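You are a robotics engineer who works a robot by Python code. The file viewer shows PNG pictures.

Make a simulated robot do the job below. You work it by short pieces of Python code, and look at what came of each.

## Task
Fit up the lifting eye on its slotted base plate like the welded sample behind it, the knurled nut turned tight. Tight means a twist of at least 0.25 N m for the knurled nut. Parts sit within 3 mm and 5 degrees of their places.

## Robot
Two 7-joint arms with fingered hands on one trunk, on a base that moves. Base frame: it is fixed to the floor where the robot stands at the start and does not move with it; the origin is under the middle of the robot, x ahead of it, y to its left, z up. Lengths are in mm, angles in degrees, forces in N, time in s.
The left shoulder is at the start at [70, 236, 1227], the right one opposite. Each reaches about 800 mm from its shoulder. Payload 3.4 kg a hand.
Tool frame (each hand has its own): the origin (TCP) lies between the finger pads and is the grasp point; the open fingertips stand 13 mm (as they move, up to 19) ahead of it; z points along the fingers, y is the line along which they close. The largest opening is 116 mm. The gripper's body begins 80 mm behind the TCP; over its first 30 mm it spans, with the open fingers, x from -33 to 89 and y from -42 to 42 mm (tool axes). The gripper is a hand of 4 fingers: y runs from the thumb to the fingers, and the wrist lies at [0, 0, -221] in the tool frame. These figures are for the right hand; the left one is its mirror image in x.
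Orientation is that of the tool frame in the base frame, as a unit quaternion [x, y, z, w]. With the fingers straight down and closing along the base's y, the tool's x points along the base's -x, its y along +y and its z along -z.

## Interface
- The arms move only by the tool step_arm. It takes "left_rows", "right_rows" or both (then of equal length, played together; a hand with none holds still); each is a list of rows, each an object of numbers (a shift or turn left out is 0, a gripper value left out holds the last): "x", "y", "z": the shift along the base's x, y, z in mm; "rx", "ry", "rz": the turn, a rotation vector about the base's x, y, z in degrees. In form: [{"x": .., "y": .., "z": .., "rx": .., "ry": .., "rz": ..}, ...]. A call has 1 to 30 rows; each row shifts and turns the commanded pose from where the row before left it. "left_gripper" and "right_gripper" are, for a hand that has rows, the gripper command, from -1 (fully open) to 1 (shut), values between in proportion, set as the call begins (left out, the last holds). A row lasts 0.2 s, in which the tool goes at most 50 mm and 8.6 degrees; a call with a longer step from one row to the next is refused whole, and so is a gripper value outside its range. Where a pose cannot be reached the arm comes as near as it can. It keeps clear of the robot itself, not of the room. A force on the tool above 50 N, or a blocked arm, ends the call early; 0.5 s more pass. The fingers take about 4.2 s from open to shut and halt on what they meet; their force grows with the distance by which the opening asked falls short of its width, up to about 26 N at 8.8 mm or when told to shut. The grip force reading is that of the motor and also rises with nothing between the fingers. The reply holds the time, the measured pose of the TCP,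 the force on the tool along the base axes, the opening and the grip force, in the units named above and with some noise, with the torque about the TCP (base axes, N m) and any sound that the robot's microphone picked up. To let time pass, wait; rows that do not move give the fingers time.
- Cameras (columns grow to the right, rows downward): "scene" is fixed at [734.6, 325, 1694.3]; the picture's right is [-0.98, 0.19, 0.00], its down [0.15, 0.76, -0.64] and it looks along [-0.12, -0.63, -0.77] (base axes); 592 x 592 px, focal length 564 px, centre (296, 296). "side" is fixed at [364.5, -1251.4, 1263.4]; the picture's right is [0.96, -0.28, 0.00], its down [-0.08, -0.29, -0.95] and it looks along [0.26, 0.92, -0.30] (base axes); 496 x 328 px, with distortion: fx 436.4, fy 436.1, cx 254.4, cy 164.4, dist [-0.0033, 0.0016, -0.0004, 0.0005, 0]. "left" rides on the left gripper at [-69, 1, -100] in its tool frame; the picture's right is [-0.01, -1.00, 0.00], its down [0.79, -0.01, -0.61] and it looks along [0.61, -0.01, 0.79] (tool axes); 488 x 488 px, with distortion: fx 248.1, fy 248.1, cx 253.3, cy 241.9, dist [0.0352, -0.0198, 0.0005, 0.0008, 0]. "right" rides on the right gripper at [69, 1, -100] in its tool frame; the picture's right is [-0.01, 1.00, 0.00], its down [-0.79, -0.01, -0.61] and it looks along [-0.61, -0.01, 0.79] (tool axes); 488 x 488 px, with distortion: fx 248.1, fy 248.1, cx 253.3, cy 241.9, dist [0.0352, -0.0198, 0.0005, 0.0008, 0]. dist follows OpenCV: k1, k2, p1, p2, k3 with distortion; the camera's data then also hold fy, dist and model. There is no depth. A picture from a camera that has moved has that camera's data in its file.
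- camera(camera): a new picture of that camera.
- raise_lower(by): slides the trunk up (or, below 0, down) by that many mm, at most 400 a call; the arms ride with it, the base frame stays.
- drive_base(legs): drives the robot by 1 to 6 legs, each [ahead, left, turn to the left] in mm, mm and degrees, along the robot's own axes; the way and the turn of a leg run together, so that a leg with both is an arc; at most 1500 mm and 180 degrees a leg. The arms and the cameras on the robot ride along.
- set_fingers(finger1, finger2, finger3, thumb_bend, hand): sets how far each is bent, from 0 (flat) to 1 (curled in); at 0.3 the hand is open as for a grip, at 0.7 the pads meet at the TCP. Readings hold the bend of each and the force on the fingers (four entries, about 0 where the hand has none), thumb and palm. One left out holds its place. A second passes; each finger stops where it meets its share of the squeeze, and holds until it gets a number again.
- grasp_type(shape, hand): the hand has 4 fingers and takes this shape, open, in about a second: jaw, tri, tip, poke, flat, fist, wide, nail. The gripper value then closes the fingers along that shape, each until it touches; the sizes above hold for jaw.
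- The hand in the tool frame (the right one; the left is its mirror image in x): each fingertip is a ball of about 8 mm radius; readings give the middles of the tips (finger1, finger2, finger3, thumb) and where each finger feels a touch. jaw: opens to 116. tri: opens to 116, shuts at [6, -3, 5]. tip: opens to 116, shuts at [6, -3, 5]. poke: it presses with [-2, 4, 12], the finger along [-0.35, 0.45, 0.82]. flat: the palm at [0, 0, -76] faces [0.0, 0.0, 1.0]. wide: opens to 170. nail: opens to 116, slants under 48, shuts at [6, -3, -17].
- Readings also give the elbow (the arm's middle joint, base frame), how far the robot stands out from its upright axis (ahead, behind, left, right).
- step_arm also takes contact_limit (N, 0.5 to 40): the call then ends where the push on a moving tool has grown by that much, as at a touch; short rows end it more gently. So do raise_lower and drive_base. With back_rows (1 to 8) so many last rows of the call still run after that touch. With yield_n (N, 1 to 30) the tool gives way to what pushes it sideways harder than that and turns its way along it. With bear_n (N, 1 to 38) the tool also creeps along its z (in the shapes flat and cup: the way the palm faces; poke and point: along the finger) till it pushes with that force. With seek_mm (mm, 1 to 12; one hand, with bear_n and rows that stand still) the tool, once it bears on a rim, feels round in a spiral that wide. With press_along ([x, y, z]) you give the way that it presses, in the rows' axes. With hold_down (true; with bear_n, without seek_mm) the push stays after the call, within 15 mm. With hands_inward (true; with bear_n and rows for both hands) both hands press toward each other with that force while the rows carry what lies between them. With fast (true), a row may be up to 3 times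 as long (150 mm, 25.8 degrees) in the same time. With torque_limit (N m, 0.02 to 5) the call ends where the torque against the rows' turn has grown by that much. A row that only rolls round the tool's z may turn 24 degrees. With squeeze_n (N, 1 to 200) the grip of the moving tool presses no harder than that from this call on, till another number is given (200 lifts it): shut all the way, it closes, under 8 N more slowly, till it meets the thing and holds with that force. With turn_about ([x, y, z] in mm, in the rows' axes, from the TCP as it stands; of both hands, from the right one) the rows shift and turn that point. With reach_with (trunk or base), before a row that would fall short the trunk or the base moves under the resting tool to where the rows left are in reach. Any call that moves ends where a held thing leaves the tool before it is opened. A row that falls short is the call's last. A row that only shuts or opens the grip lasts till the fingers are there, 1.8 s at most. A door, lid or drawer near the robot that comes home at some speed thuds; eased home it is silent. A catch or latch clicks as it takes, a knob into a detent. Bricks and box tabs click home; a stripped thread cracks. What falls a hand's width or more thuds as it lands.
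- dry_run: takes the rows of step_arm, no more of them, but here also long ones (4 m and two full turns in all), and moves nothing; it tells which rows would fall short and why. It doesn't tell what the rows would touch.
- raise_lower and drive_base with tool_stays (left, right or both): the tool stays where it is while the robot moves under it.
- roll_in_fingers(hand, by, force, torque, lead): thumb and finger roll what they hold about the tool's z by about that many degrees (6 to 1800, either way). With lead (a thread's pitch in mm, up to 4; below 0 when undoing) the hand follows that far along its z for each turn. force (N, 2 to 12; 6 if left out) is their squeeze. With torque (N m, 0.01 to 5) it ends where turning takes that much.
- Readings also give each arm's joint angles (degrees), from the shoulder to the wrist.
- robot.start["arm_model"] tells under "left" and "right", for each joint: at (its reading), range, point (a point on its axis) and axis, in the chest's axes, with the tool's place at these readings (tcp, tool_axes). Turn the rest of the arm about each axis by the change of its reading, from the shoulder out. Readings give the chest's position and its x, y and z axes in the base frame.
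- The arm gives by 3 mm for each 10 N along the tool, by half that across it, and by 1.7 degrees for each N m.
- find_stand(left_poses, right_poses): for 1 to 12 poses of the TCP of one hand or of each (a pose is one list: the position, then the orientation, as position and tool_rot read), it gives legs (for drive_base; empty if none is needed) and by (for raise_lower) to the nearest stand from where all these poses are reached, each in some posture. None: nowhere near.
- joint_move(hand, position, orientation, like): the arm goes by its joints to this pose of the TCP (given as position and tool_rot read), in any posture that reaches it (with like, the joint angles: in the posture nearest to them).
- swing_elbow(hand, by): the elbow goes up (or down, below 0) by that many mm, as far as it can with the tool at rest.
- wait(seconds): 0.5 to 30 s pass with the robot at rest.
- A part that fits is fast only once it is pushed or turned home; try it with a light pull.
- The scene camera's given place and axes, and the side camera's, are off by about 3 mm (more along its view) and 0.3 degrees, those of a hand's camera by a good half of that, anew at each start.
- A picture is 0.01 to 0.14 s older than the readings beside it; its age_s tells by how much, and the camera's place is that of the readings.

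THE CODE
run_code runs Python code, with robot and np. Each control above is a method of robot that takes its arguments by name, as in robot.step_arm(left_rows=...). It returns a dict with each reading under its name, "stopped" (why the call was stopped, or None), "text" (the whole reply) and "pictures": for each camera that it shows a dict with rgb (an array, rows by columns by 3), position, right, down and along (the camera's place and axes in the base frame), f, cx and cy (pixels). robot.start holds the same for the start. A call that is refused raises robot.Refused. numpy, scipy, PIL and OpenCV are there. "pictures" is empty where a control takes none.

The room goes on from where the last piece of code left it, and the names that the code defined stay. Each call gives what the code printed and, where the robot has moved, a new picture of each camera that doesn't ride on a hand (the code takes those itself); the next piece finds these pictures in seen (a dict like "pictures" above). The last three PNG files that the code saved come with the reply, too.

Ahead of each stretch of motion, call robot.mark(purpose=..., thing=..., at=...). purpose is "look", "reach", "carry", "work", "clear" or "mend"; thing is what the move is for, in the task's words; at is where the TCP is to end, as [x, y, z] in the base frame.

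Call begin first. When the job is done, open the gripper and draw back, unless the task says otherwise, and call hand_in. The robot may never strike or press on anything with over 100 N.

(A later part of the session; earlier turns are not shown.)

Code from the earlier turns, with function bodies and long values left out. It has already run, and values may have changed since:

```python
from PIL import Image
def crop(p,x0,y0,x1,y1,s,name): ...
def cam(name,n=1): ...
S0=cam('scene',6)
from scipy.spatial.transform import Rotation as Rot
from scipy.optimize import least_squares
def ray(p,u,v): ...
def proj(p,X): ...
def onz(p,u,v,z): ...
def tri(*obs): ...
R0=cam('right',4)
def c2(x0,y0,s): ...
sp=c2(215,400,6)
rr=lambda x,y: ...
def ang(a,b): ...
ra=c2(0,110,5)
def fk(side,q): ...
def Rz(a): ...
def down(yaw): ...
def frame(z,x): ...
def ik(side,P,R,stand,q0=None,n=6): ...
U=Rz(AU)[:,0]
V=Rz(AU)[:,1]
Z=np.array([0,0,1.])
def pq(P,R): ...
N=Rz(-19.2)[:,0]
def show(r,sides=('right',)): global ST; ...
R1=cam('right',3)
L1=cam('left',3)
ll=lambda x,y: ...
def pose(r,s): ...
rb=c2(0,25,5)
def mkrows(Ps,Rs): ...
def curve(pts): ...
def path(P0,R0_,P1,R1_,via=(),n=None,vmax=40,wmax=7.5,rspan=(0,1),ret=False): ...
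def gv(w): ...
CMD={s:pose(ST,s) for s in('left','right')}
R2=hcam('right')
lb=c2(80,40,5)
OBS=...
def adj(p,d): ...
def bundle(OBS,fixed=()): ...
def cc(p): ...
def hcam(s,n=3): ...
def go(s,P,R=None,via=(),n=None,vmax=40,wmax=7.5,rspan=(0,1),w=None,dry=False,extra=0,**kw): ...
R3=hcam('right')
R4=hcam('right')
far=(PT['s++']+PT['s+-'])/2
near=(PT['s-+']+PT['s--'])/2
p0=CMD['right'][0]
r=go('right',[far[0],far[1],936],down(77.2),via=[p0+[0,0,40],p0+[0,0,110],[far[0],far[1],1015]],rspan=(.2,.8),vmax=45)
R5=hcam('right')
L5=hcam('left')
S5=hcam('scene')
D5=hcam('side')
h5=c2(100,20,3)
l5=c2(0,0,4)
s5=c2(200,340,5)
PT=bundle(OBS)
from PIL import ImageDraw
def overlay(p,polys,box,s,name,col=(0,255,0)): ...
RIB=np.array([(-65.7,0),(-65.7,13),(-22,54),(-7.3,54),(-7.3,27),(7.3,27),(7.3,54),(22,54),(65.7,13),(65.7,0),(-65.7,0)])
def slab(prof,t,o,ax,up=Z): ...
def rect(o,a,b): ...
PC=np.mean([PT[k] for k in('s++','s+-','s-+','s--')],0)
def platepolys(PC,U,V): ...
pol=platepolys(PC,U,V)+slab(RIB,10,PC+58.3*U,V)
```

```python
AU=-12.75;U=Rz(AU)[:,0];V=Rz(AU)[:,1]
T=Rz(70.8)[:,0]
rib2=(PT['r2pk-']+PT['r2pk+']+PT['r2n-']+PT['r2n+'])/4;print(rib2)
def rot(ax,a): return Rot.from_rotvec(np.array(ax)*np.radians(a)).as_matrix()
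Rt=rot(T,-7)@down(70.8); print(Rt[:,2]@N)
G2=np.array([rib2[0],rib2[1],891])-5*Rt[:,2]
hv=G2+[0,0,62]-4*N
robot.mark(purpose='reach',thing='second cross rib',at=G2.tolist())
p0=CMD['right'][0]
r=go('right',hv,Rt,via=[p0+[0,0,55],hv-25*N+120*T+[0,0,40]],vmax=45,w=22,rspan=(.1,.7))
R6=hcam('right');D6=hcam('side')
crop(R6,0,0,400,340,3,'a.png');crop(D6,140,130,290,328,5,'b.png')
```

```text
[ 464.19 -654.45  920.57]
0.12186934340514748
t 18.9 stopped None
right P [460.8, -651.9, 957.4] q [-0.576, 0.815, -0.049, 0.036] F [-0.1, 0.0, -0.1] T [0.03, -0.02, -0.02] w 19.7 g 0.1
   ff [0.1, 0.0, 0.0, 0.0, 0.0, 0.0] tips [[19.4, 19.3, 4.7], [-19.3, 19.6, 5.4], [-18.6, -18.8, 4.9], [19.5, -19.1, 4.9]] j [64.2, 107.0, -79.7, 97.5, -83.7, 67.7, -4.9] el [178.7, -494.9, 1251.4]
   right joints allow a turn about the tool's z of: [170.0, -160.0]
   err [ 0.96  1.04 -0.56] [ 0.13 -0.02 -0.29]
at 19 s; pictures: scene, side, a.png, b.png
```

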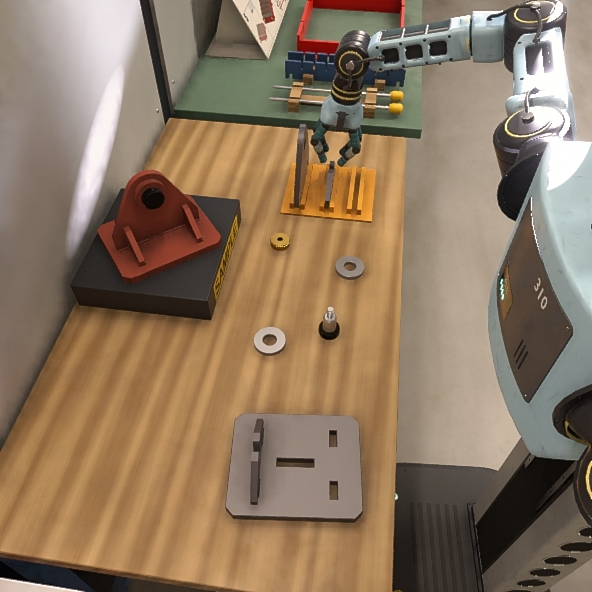

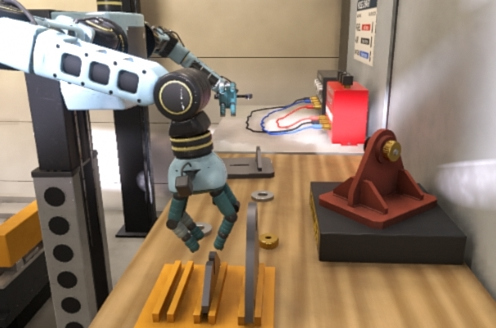

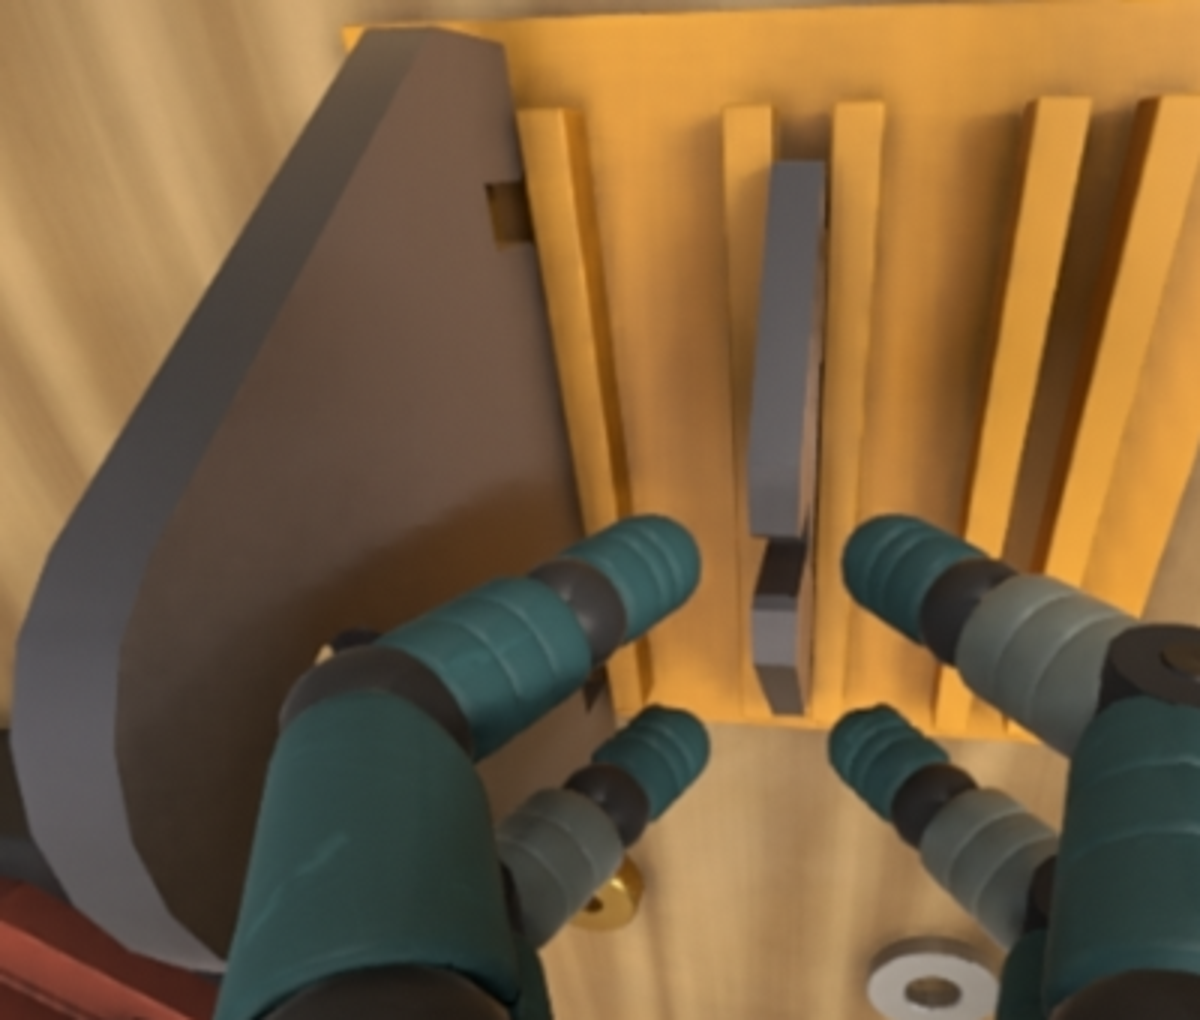

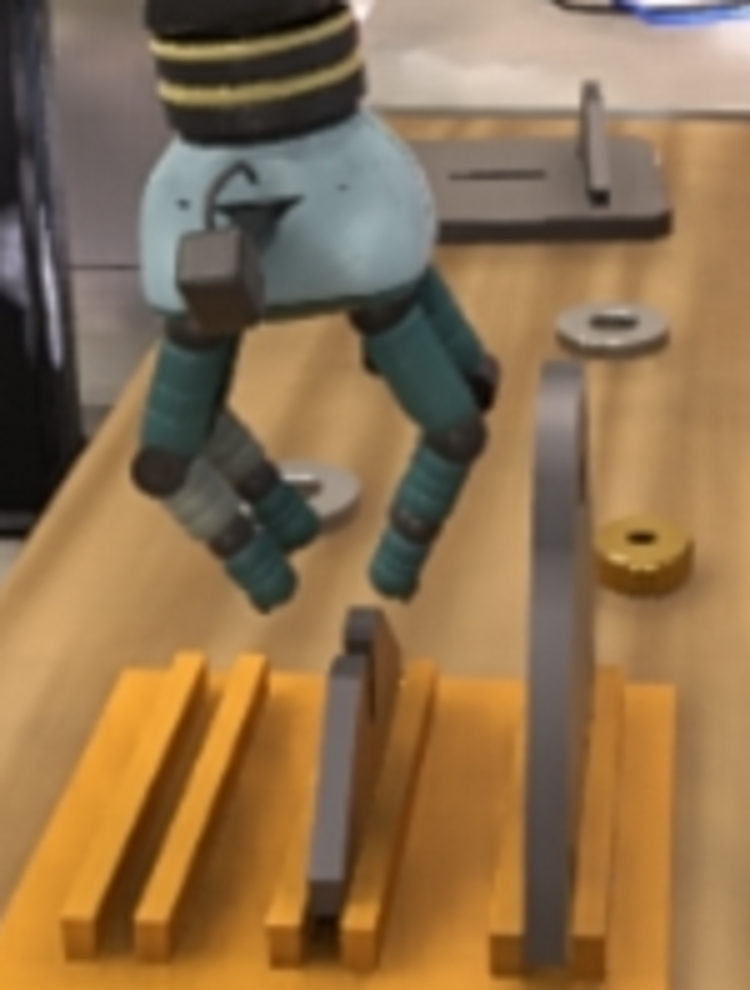

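```python
h6=c2(0,0,3); r2c=c2(0,0,4); d6=c2(140,130,5)
OBS['r2end-'].append((R6,*h6(801,161)));OBS['r2n-'].append((R6,*h6(775,536)));OBS['r2n+'].append((R6,*h6(775,609)));OBS['r2pk+'].append((R6,*h6(775,667)))
OBS['w1'].append((R6,*h6(933,992)))
OBS['eslot-a']=[(R6,*h6(485,184)),(R2,*r2c(262,229)),(R0,*ra(142,628)),(R1,*rb(218,752))]
OBS['eslot-b']=[(R6,*h6(498,250)),(R2,*r2c(290,306)),(R0,*ra(178,638)),(R1,*rb(256,754))]
OBS['esh-']=[(R6,*h6(428,28)),(R2,*r2c(160,54)),(R0,*ra(51,624)),(R1,*rb(114,765))]
PT=bundle(OBS)
rib2=(PT['r2pk-']+PT['r2pk+']+PT['r2n-']+PT['r2n+'])/4;print(rib2)
for k in('eslot-a','eslot-b','esh-'): print(k,PT[k],(PT[k]-rib2)@N,(PT[k]-rib2)@T)
def onpl(p,u,v,o,n):
    a,d=ray(cc(p),u,v); return a+d*((o-a)@n)/(d@n)
dn=np.mean([(PT[k]-rib2)@N for k in('eslot-a','eslot-b','esh-')]); of=rib2+dn*N
def ec(X): return np.array([(X-rib2)@T,X[2]])
print('hole R2',[ec(onpl(R2,*r2c(*q),of,N)) for q in[(95,739),(189,845),(118,926),(17,820)]])
print('hole R1',[ec(onpl(R1,*rb(*q),of,N)) for q in[(192,925),(320,905),(260,889),(250,942)]])
print('outline',[ec(onpl(R6,*h6(*q),of,N)) for q in[(300,270),(155,540),(120,640),(115,750),(135,850),(170,920),(220,960),(503,45)]])
print((R6['tool'][0]-rib2)@N,(R6['tool'][0]-rib2)@T)
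```

```text
cost 19.42411717559451 129
scene [ 0.43 -1.09  7.74  0.03  0.02  0.01]
side [-1.02  0.39 -1.35  0.01  0.03  0.13]
right [-0.77  1.36 -2.87 -0.09  0.03 -0.17]
left [ 0.49 -0.44  1.13  0.04 -0.01  0.14]
[[-0.58 -0.25 -1.09 -0.03 -0.01 -0.06]
 [ 0.36  0.37  0.49 -0.04  0.03  0.08]
 [ 0.35  0.05 -0.09  0.04  0.07 -0.07]
 [-0.16 -0.22 -0.01 -0.   -0.06  0.03]
 [-0.17 -0.02  0.07  0.02 -0.   -0.1 ]
 [ 0.27 -0.26  0.1   0.04  0.02  0.1 ]
 [-0.17  0.13 -0.05 -0.01 -0.06 -0.02]
 [ 0.04 -0.    0.1   0.    0.02  0.01]
 [-0.06  0.43  0.01 -0.04 -0.    0.01]]
[ 464.14 -654.47  920.58]
eslot-a [ 499.13 -733.8   890.07] 59.13754087642427 -63.40780593009772
eslot-b [ 502.6  -723.85  890.13] 59.13479105277887 -52.871346946426534
esh- [ 492.55 -753.82  899.37] 59.50242262166818 -84.4808782809621
hole R2 [array([-11.  , 967.58]), array([  7.58, 963.26]), array([ 10.32, 979.93]), array([ -7.68, 983.22])]
hole R1 [array([-10.86, 979.95]), array([ 10.19, 967.8 ]), array([ -6.89, 962.24]), array([  5.36, 985.51])]
outline [array([-56.23, 952.61]), array([-35.58, 991.57]), array([ -28.69, 1000.93]), array([ -19.52, 1007.73]), array([  -9.1 , 1012.02]), array([   0.82, 1013.53]), array([  10.8 , 1011.82]), array([-84.72, 868.82])]
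-3.99684222695545 1.3293300509006485
at 19 s; pictures: none, as the robot has not moved
```

```python
CMD['right']=(CMD['right'][0]+[0.6,0.8,-0.4],CMD['right'][1])
G2=np.array([rib2[0],rib2[1],896.5])
r=go('right',G2,down(71.0),via=[G2+[0,0,45]],vmax=22,rspan=(0,.9))
R7=hcam('right');crop(R7,100,20,420,360,3,'a.png')
if np.linalg.norm(r['right_wrist_force'])<3:
    r=go('right',G2,n=1,w=0,squeeze_n=15,extra=2)
    R8=hcam('right');crop(R8,100,20,420,360,3,'b.png')
```

```text
t 20.2 stopped None
right P [464.0, -655.9, 897.5] q [-0.578, 0.816, 0.0, 0.0] F [1.0, -0.2, -0.3] T [0.02, 0.0, 0.02] w 19.7 g 0.1
   ff [0.0, 0.0, 0.0, 0.0, 0.0, 0.0] tips [[19.4, 19.3, 4.7], [-19.3, 19.6, 5.4], [-18.6, -18.8, 4.9], [19.5, -19.1, 4.9]] j [59.4, 97.0, -82.3, 87.8, -85.1, 67.4, -5.4] el [218.2, -512.3, 1233.2]
   right joints allow a turn about the tool's z of: [170.0, -160.0]
   err [-0.14 -1.43  1.  ] [ 0.    0.   -0.38]
t 21.7 stopped None
right P [464.0, -656.3, 894.8] q [-0.579, 0.815, -0.001, 0.0] F [-0.8, -0.6, 0.2] T [0.01, 0.03, 0.02] w 3.1 g 14.8
   ff [14.7, 14.5, 13.6, 0.0, 16.0, 0.0] tips [[18.9, 11.6, 5.4], [-19.2, 10.4, 4.2], [-18.9, -8.6, 4.8], [19.6, -9.5, 4.9]] j [59.4, 97.0, -82.4, 87.8, -85.2, 67.3, -5.4] el [218.2, -512.3, 1233.2]
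   left_mean force: [0.07, 0.2, 0.19] | right_mean force: [0.29, 0.18, 0.24] | right_touch: [[19.0, 6.5, 4.8], [-19.3, 5.9, 4.3], [-19.6, -4.8, 4.8], [18.6, -4.4, 4.8]] | right joints allow a turn about the tool's z of: [170.0, -160.0]
   err [-0.14 -1.83 -1.7 ] [-0.09 -0.07 -0.22]
at 22 s; pictures: scene, side, a.png, b.png
```

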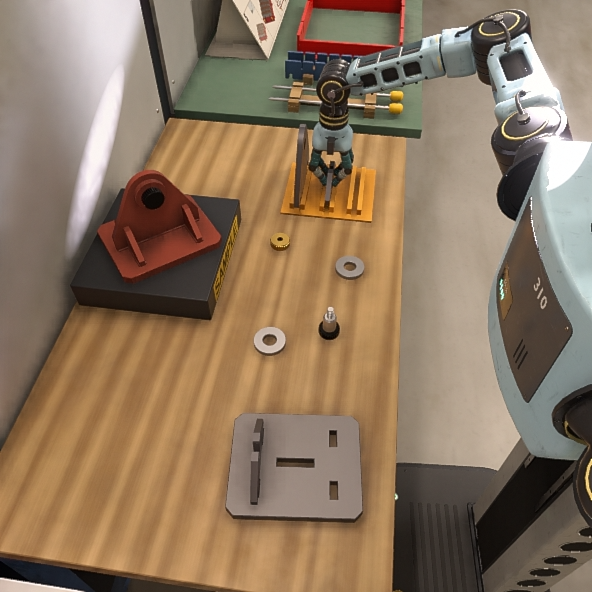

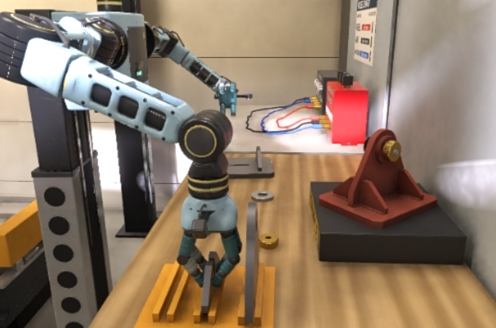

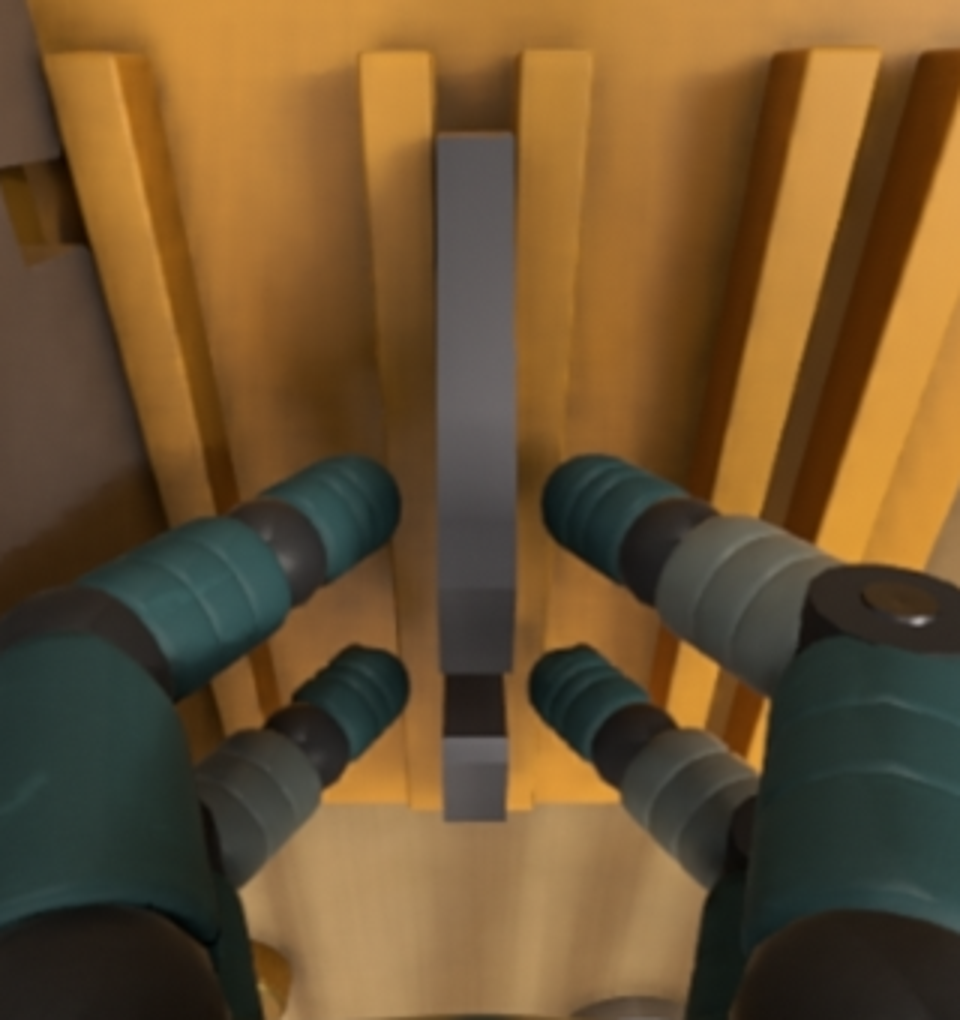

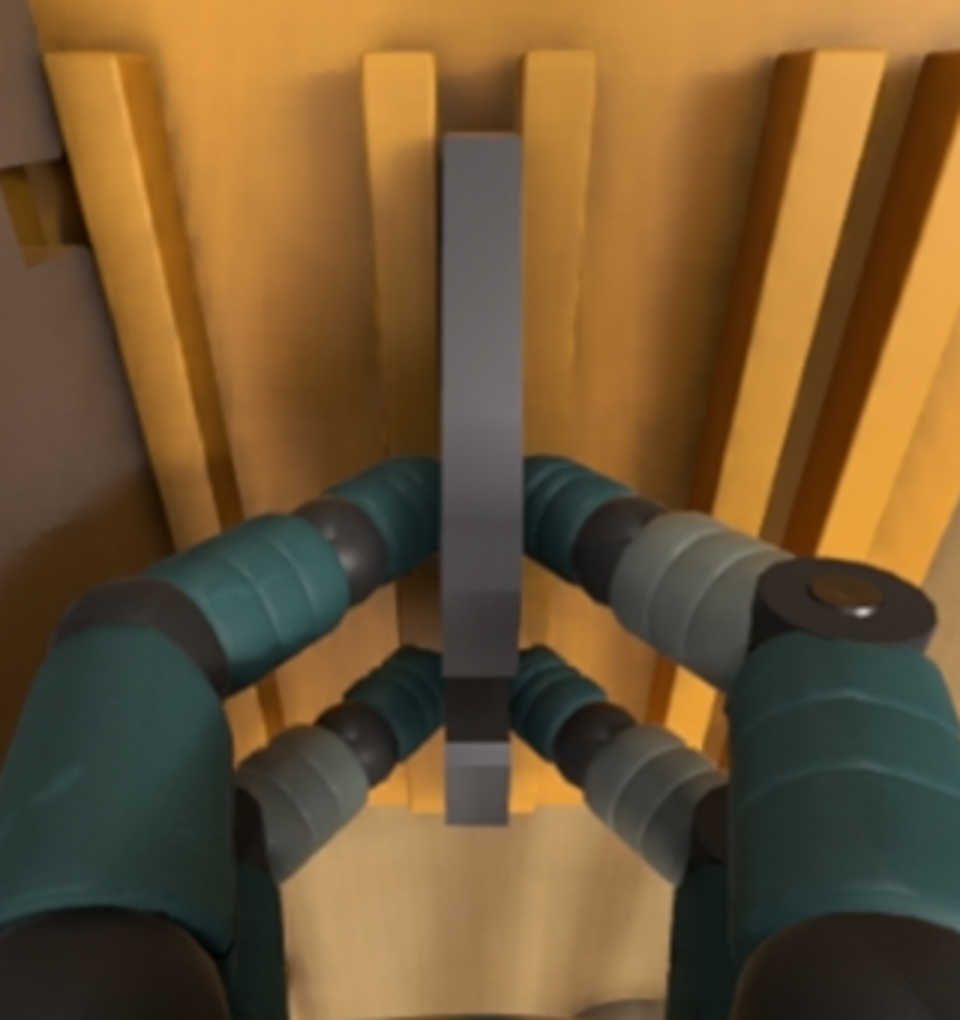

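```python
near=PC-58.2*U
robot.mark(purpose='carry',thing='second cross rib, into the near slots of the base plate',at=[float(near[0]),float(near[1]),894])
CMD['right']=(CMD['right'][0]+[-.1,-1.3,-0.3],CMD['right'][1])
r=go('right',CMD['right'][0]+[0,0,11],n=2,extra=3)
R9=hcam('right');crop(R9,100,20,420,360,3,'a.png')
from scipy.ndimage import gaussian_filter1d,map_coordinates
from scipy.signal import find_peaks
def vedges(p,x0,x1,y0=20,y1=340,th=1.2):
    g=p['rgb'][:,x0:x1].astype(float).mean(1); d=np.linalg.norm(gaussian_filter1d(g,.8,axis=0,order=1),axis=1)
    pk,_=find_peaks(d,height=th); return [round(float(i+.5*(d[i-1]-d[i+1])/(d[i-1]-2*d[i]+d[i+1])),2) for i in pk if y0<i<y1]
for p in(R7,R8,R9): print(vedges(p,253,265))
```

```text
t 22.8 stopped None
right P [463.4, -656.3, 907.4] q [-0.579, 0.815, -0.001, 0.0] F [-0.1, -0.7, -4.2] T [0.04, -0.02, 0.0] w 3.1 g 15.4
   ff [14.7, 14.4, 13.7, 0.1, 15.7, 0.0] tips [[18.9, 11.6, 5.4], [-19.2, 10.4, 4.2], [-18.9, -8.6, 4.8], [19.6, -9.5, 4.9]] j [59.9, 98.1, -81.2, 88.9, -85.2, 68.9, -5.2] el [215.6, -511.6, 1236.3]
   left_mean force: [0.08, 0.27, 0.14] | right_mean force: [0.1, 0.35, -4.03] | right_touch: [[18.7, 6.3, 5.8], [-19.1, 6.0, 4.2], [-19.3, -4.3, 4.4], [18.7, -4.3, 5.6]] | right joints allow a turn about the tool's z of: [170.0, -160.0]
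   err [-0.64 -0.53  0.2 ] [-0.09 -0.07 -0.22]
[26.07, 28.81, 32.39, 38.31, 43.57, 53.05, 58.65, 63.38, 161.09, 170.87, 173.93, 179.8, 185.1, 187.97, 191.28, 215.7, 220.84, 237.92, 244.11, 255.94, 265.19, 273.79, 293.42, 298.63]
[26.26, 28.68, 32.68, 38.29, 43.83, 52.33, 58.27, 63.44, 161.24, 167.93, 171.95, 174.9, 180.23, 185.21, 191.47, 216.6, 221.46, 245.12, 256.15, 258.88, 266.98, 274.8, 287.37, 294.91]
[25.18, 28.96, 32.73, 43.96, 47.85, 51.88, 58.74, 63.34, 160.43, 170.22, 173.13, 175.94, 179.74, 185.76, 191.65, 216.24, 220.9, 244.95, 255.69, 266.1, 274.7, 288.12, 294.46]
at 23 s; pictures: scene, side, a.png
```

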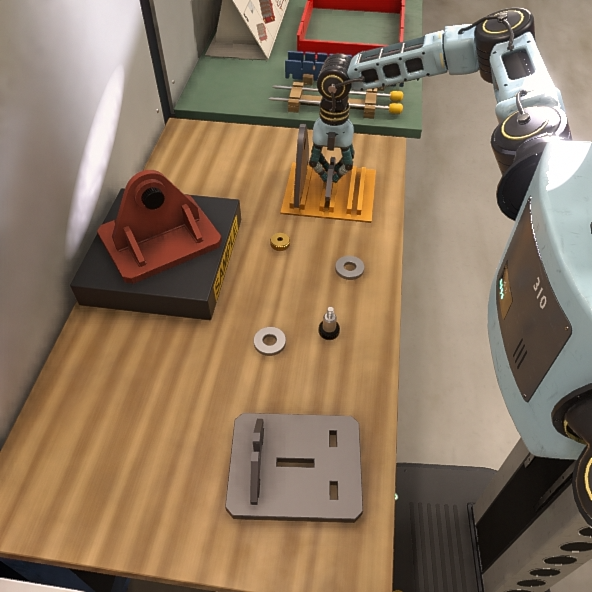

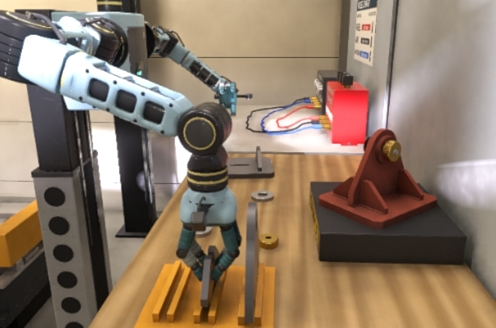

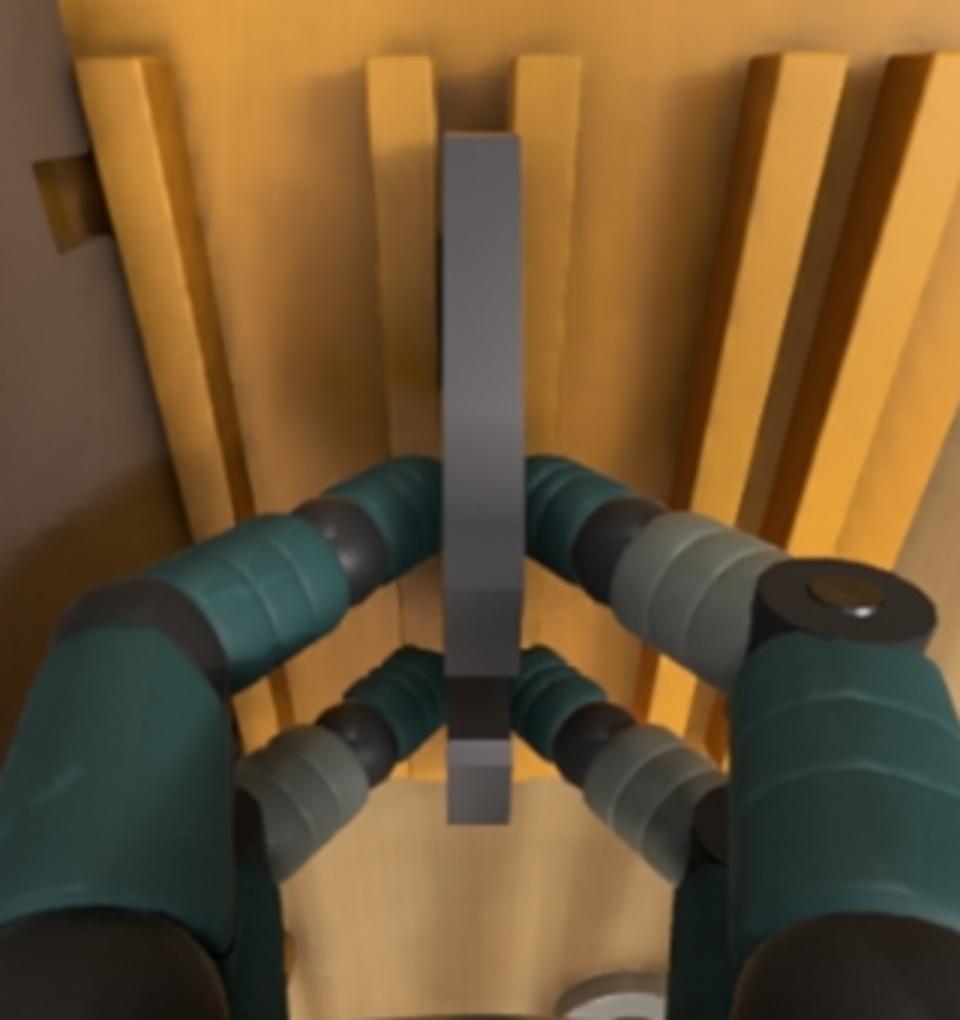

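```python
p0=CMD['right'][0]
mid=np.array([505,-480,985.])
r=go('right',mid,down(73),via=[p0+[0,0,25],p0+[0,0,78]+15*T-6*N],rspan=(.4,1),vmax=40)
R10=hcam('right');crop(R10,100,20,420,360,3,'a.png')
print(vedges(R10,253,265,th=2))
```

```text
t 25.1 stopped None
right P [505.1, -481.5, 985.2] q [-0.592, 0.806, 0.001, 0.002] F [-0.2, 0.1, -4.5] T [-0.02, -0.06, 0.0] w 3.7 g 14.9
   ff [15.1, 14.1, 13.6, 0.0, 15.5, 0.0] tips [[18.9, 11.6, 5.4], [-19.2, 10.4, 4.2], [-18.9, -8.6, 4.8], [19.6, -9.5, 4.9]] j [65.0, 101.4, -71.2, 125.6, -89.4, 82.4, 27.7] el [204.0, -506.6, 1247.0]
   right_touch: [[19.1, 5.8, 5.1], [-18.9, 5.6, 4.3], [-18.5, -4.4, 4.6], [18.9, -4.3, 5.2]] | right joints allow a turn about the tool's z of: [140.0, -200.0]
   err [ 0.1 -1.5  0.2] [ 0.23 -0.12 -0.41]
[21.36, 64.07, 167.21, 179.74, 185.56, 189.0, 191.73, 244.98, 255.45, 266.99, 274.72, 294.97, 301.03, 310.13, 318.37, 327.09, 334.43, 339.09]
at 25 s; pictures: scene, side, a.png
```

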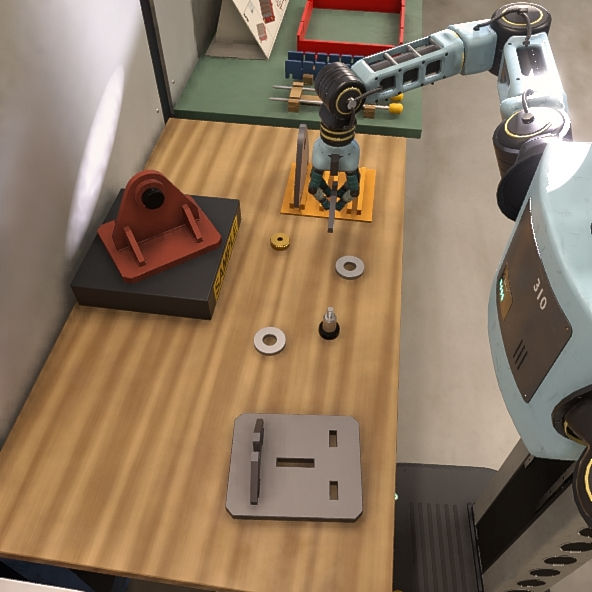

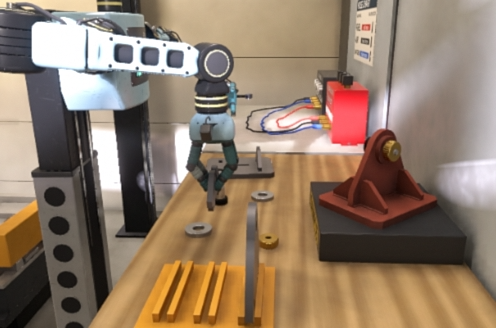

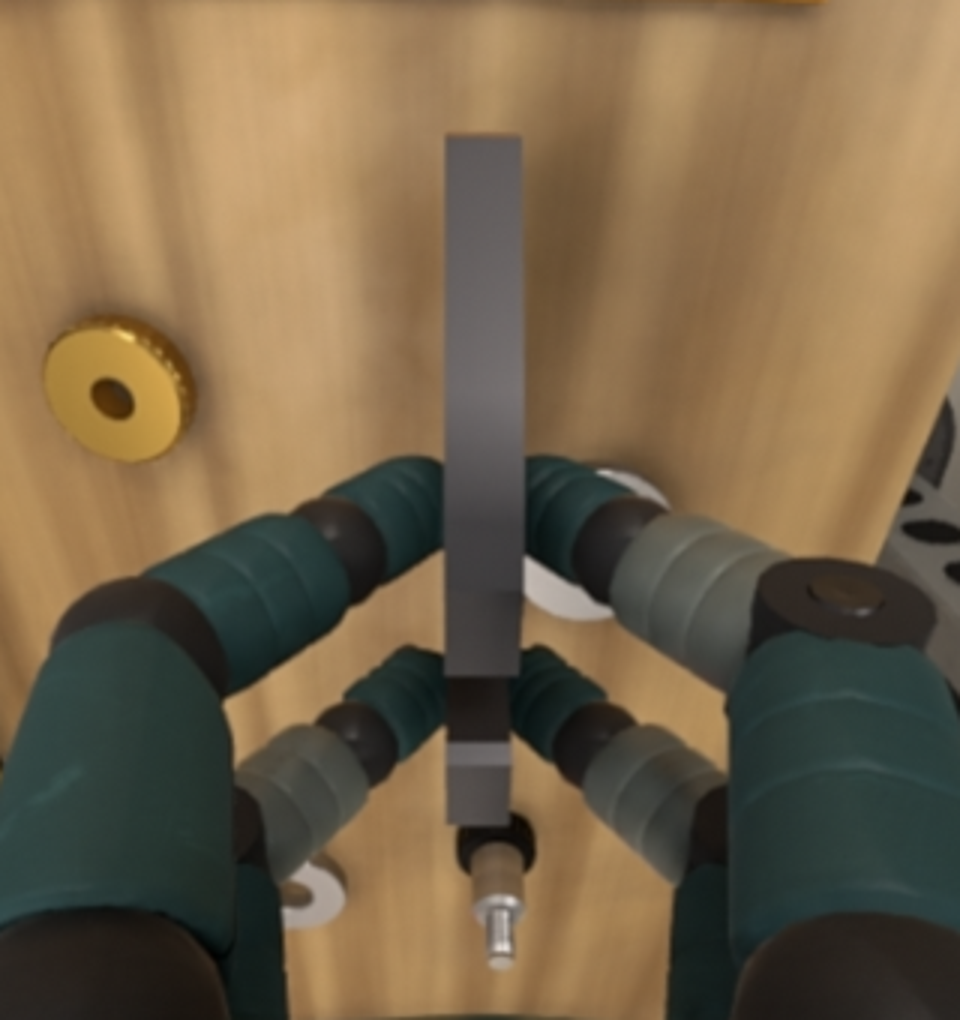

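```python
p0=CMD['right'][0]
Rr=down(77.25)
tg=np.array([near[0],near[1],919])-Rr@[-1.5,0.8,0]
r=go('right',tg,Rr,via=[tg+[0,0,68]-70*V,tg+[0,0,40]],vmax=42,rspan=(0,.8))
R11=hcam('right');L11=hcam('left')
print(vedges(R11,253,265,th=2))
P,R=R11['tool']
pol=platepolys(PC,U,V)+slab(RIB,10,P+R@[-1.5,.8,29.6],-R[:,0],-R[:,2])
overlay(R11,pol,(40,20,380,320),3,'a.png');overlay(L11,pol,(60,100,240,200),6,'b.png');crop(L11,60,100,240,200,6,'c.png')
```

```text
t 29.4 stopped None
right P [609.8, -16.4, 922.4] q [-0.622, 0.783, 0.001, 0.004] F [0.3, 0.3, -3.7] T [-0.07, 0.02, -0.01] w 4.4 g 14.6
   ff [14.6, 13.8, 13.8, 0.0, 14.4, 0.0] tips [[18.9, 11.6, 5.4], [-19.2, 10.4, 4.2], [-18.9, -8.6, 4.8], [18.8, -9.5, 3.8]] j [69.7, 6.7, -88.5, 105.2, -110.1, 93.9, 95.8] el [540.0, -316.9, 1131.8]
   right_touch: [[19.2, 5.3, 4.3], [-18.8, 6.9, 4.2], [-19.5, -4.1, 4.5], [18.7, -4.1, 3.8]] | right joints allow a turn about the tool's z of: [90.0, -270.0]
   err [-0.04  1.61  3.4 ] [ 0.38 -0.29 -0.32]
[63.62, 173.56, 216.9, 245.42, 262.62, 267.03, 274.83, 294.71, 322.88, 336.96]
at 29 s; pictures: scene, side, a.png, b.png, c.png
```

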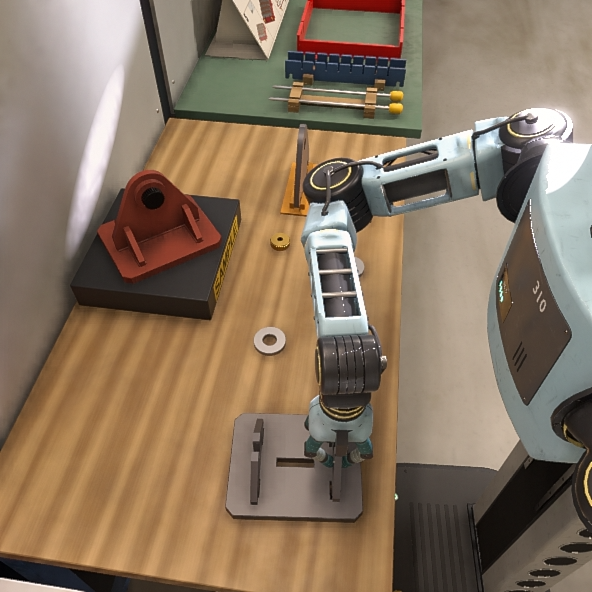

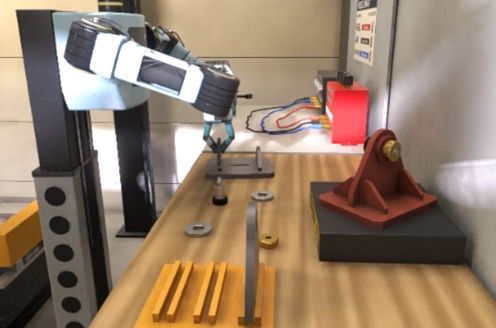

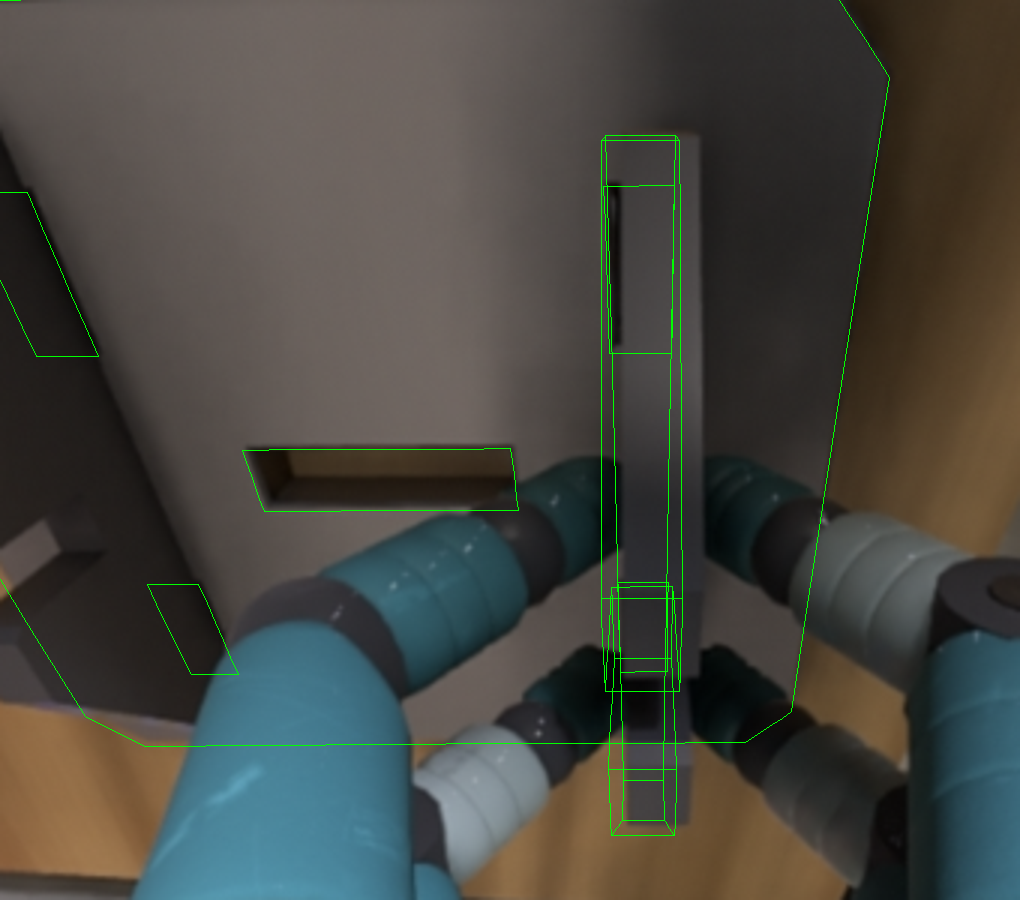

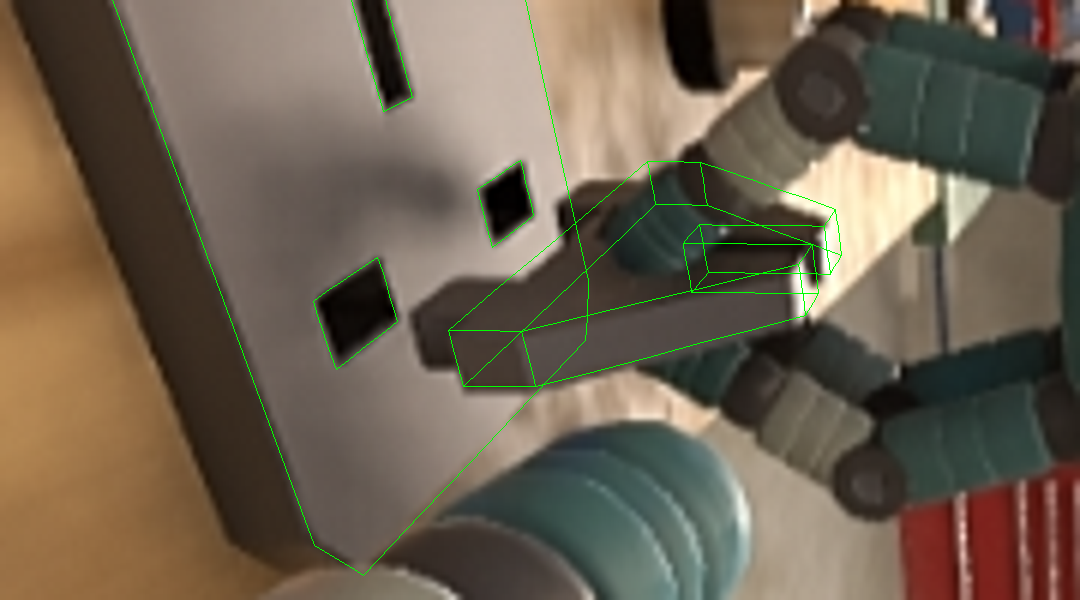

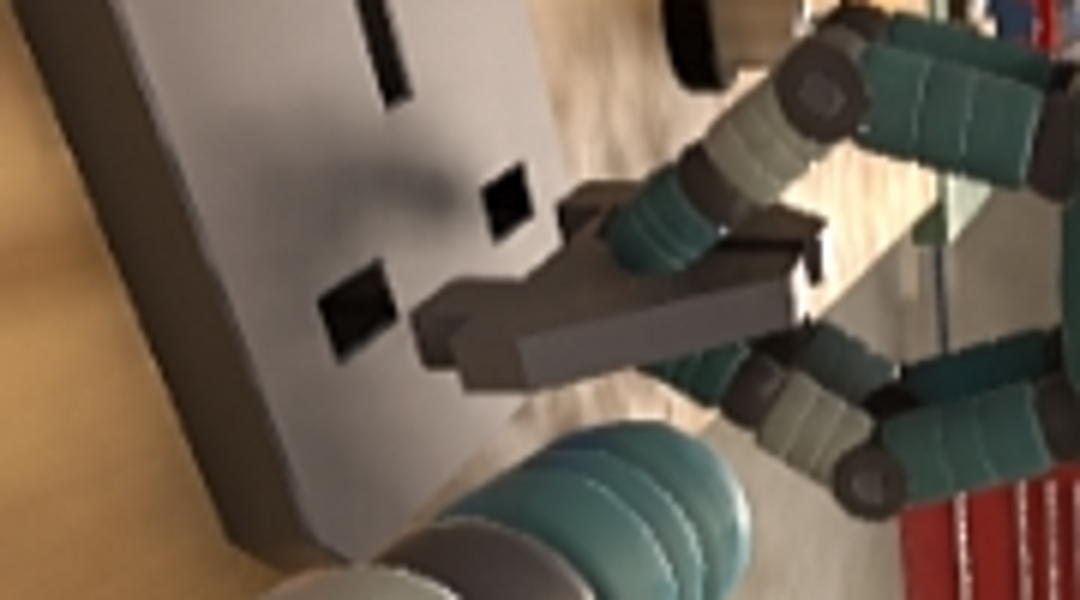

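```python
def camR(p): return np.stack([p['right'],p['down'],p['along']],1)
ps=[R2,R3,R4,R5,R6,R7,R8,R9,R10,R11]
mo=np.array([p['tool'][1].T@(p['position']-p['tool'][0]) for p in ps]);print(mo.mean(0),mo.std(0))
MR=Rot.from_matrix([p['tool'][1].T@camR(p) for p in ps]).mean().as_matrix();MO=mo.mean(0)
def ctool(p):
    R=Rot.from_matrix(camR(p)).as_matrix()@MR.T; return p['position']-R@MO,R
for p in ps[1:]:
    P,R=ctool(p);print(P,P-p['cmd'][0],np.degrees(Rot.from_matrix(R@p['cmd'][1].T).as_rotvec()))
def hedges(p,y,x0,x1,th=2,h=2):
    g=p['rgb'][y-h:y+h+1].astype(float).mean(0); d=np.linalg.norm(gaussian_filter1d(g,.8,axis=0,order=1),axis=1)
    pk,_=find_peaks(d,height=th); return [round(float(i+.5*(d[i-1]-d[i+1])/(d[i-1]-2*d[i]+d[i+1])),2) for i in pk if x0<i<x1]
for y in(70,120,160,240,288):print(y,hedges(R10,y,240,280,4),hedges(R11,y,235,280))
o11=c2(40,20,3); l11=c2(60,100,6)
q=cc(R11)
e=[onz(q,*o11(245,447),PC[2])-(PC+29.5*U-7.3*V),onz(q,*o11(515,445),PC[2])-(PC-29.5*U-7.3*V),onz(q,*o11(606,182),PC[2])-(PC-52*U-55.4*V),onz(q,*o11(610,347),PC[2])-(PC-52*U-27*V)]
print([(round(a@U,2),round(a@V,2)) for a in e]); e=np.mean(e,0)
def fitrib(x):
    A=Rot.from_rotvec(np.radians(x[3:])).as_matrix(); B=np.stack([U,V,Z],1)
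    W=lambda a,b,c:near+B@(x[:3]+A@[a,b,c])
    res=[proj(q,W(0,-65.7,13)+e)[0]-[260.3,63.6],proj(q,W(0,-22,54)+e)[0]-[261,216.8],proj(q,W(0,22,54)+e)[0]-[258.9,294.8],
      proj(cc(L11),W(0,65.7,13))[0]-l11(524,363),proj(cc(L11),W(0,22,54))[0]-l11(792,297),proj(cc(L11),W(-5,65.7,0))[0]-l11(464,391)]
    return np.concatenate(res)
L11['err']=L5['err']
f=least_squares(fitrib,[0,0,25,0,0,0]);print(f.x,f.fun)
```

```text
[  68.22   -0.41 -100.12] [0.43 0.75 1.05]
[ 407.89 -637.01  909.67] [ 0.79 -2.61  0.67] [ 0.24 -0.04 -0.23]
[ 407.74 -634.68  907.66] [ 0.97 -1.46 -1.34] [ 0.34  0.01 -0.09]
[724.56 -40.95 935.31] [-0.04 -0.25 -1.39] [ 0.   -0.07 -0.27]
[ 461.   -652.3   957.16] [ 1.16  0.64 -0.8 ] [ 0.19 -0.13 -0.47]
[ 464.4  -656.3   897.03] [ 0.26 -1.83  0.53] [ 0.09 -0.12 -0.23]
[ 464.32 -656.42  896.94] [ 0.18 -1.95  0.44] [ 0.02 -0.09 -0.21]
[ 463.61 -656.19  908.13] [-0.43 -0.42  0.93] [ 0.08 -0.14 -0.2 ]
[ 504.99 -481.57  985.37] [-0.01 -1.57  0.37] [ 0.23 -0.05 -0.38]
[607.42 -16.17 921.02] [-2.42  1.84  2.02] [ 0.32 -0.24 -0.21]
70 [247.85, 273.45] [243.08, 272.81]
120 [247.8, 274.16] [242.79, 246.75, 273.26]
160 [247.64, 274.3] [238.85, 246.85, 270.05, 273.69]
240 [247.36, 272.89] [236.84, 239.06, 247.15, 272.87]
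288 [244.37, 248.2, 269.81, 275.99] [248.37, 269.71]
[(np.float64(-0.82), np.float64(-0.7)), (np.float64(-1.02), np.float64(-0.89)), (np.float64(-0.41), np.float64(-0.67)), (np.float64(-0.12), np.float64(-1.31))]
[-1.81  1.82 27.56  0.22 -0.63 -0.85] [ 0.06 -0.07 -0.11 -0.52 -0.13  0.68 -0.19  0.36  0.96  0.34 -1.07  0.02]
at 29 s; pictures: none, as the robot has not moved
```

```python
p0=CMD['right'][0]; d=1.9*U-1.7*V; R1_=rot(Z,.7)@rot(V,.4)@CMD['right'][1]
Ps=[p0,p0+d*.7-4*Z,p0+d-8*Z]+[p0+d-z*Z for z in(12,15,18,21,24,26,28,29.5)]
rows=mkrows(Ps,[CMD['right'][1]]+[R1_]*(len(Ps)-1))
r=robot.step_arm(right_rows=rows,contact_limit=5);show(r)
R12=hcam('right');L12=hcam('left');L12['err']=L5['err'];print(ctool(R12)[0],ctool(R12)[0]-ctool(R11)[0])
CMD['right']=(ctool(R12)[0],R1_)
pol=platepolys(PC,U,V)+slab(RIB,10,near,V)
overlay(R12,pol,(40,20,380,320),3,'a.png');overlay(L12,pol,(60,100,240,200),6,'b.png');print(vedges(R12,253,265,th=2))
```

```text
t 31.2 stopped stopped in row 7 (right hand): the force on the tool changed by as much as was asked; the commanded pose now lies on the row's line, as far along as the tool got
right P [611.8, -20.1, 906.3] q [-0.625, 0.781, 0.004, -0.001] F [0.6, 1.4, -2.8] T [-0.03, 0.04, 0.03] w 4.5 g 14.7
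   ff [15.1, 14.6, 14.9, 0.0, 14.7, 0.0] tips [[18.4, 10.7, 4.2], [-19.2, 10.4, 4.2], [-18.9, -9.1, 3.9], [18.8, -9.5, 3.8]] j [68.6, 7.5, -89.8, 103.9, -110.9, 92.2, 93.8] el [537.0, -317.6, 1126.6]
   right_touch: [[18.5, 5.9, 4.1], [-18.4, 6.7, 4.1], [-19.2, -3.2, 5.3], [18.9, -4.5, 3.8]] | right joints allow a turn about the tool's z of: [90.0, -270.0] | stopped in row 7 (right hand): the force on the tool changed by as much as was asked; the commanded pose now lies on the row's line, as far along as the tool got
[611.05 -19.8  904.9 ] [  3.63  -3.63 -16.12]
[24.13, 56.76, 59.62, 63.48, 173.92, 180.03, 181.51, 245.79, 258.48, 261.75, 266.97, 275.07, 295.05, 336.98]
at 31 s; pictures: scene, side, a.png, b.png
```

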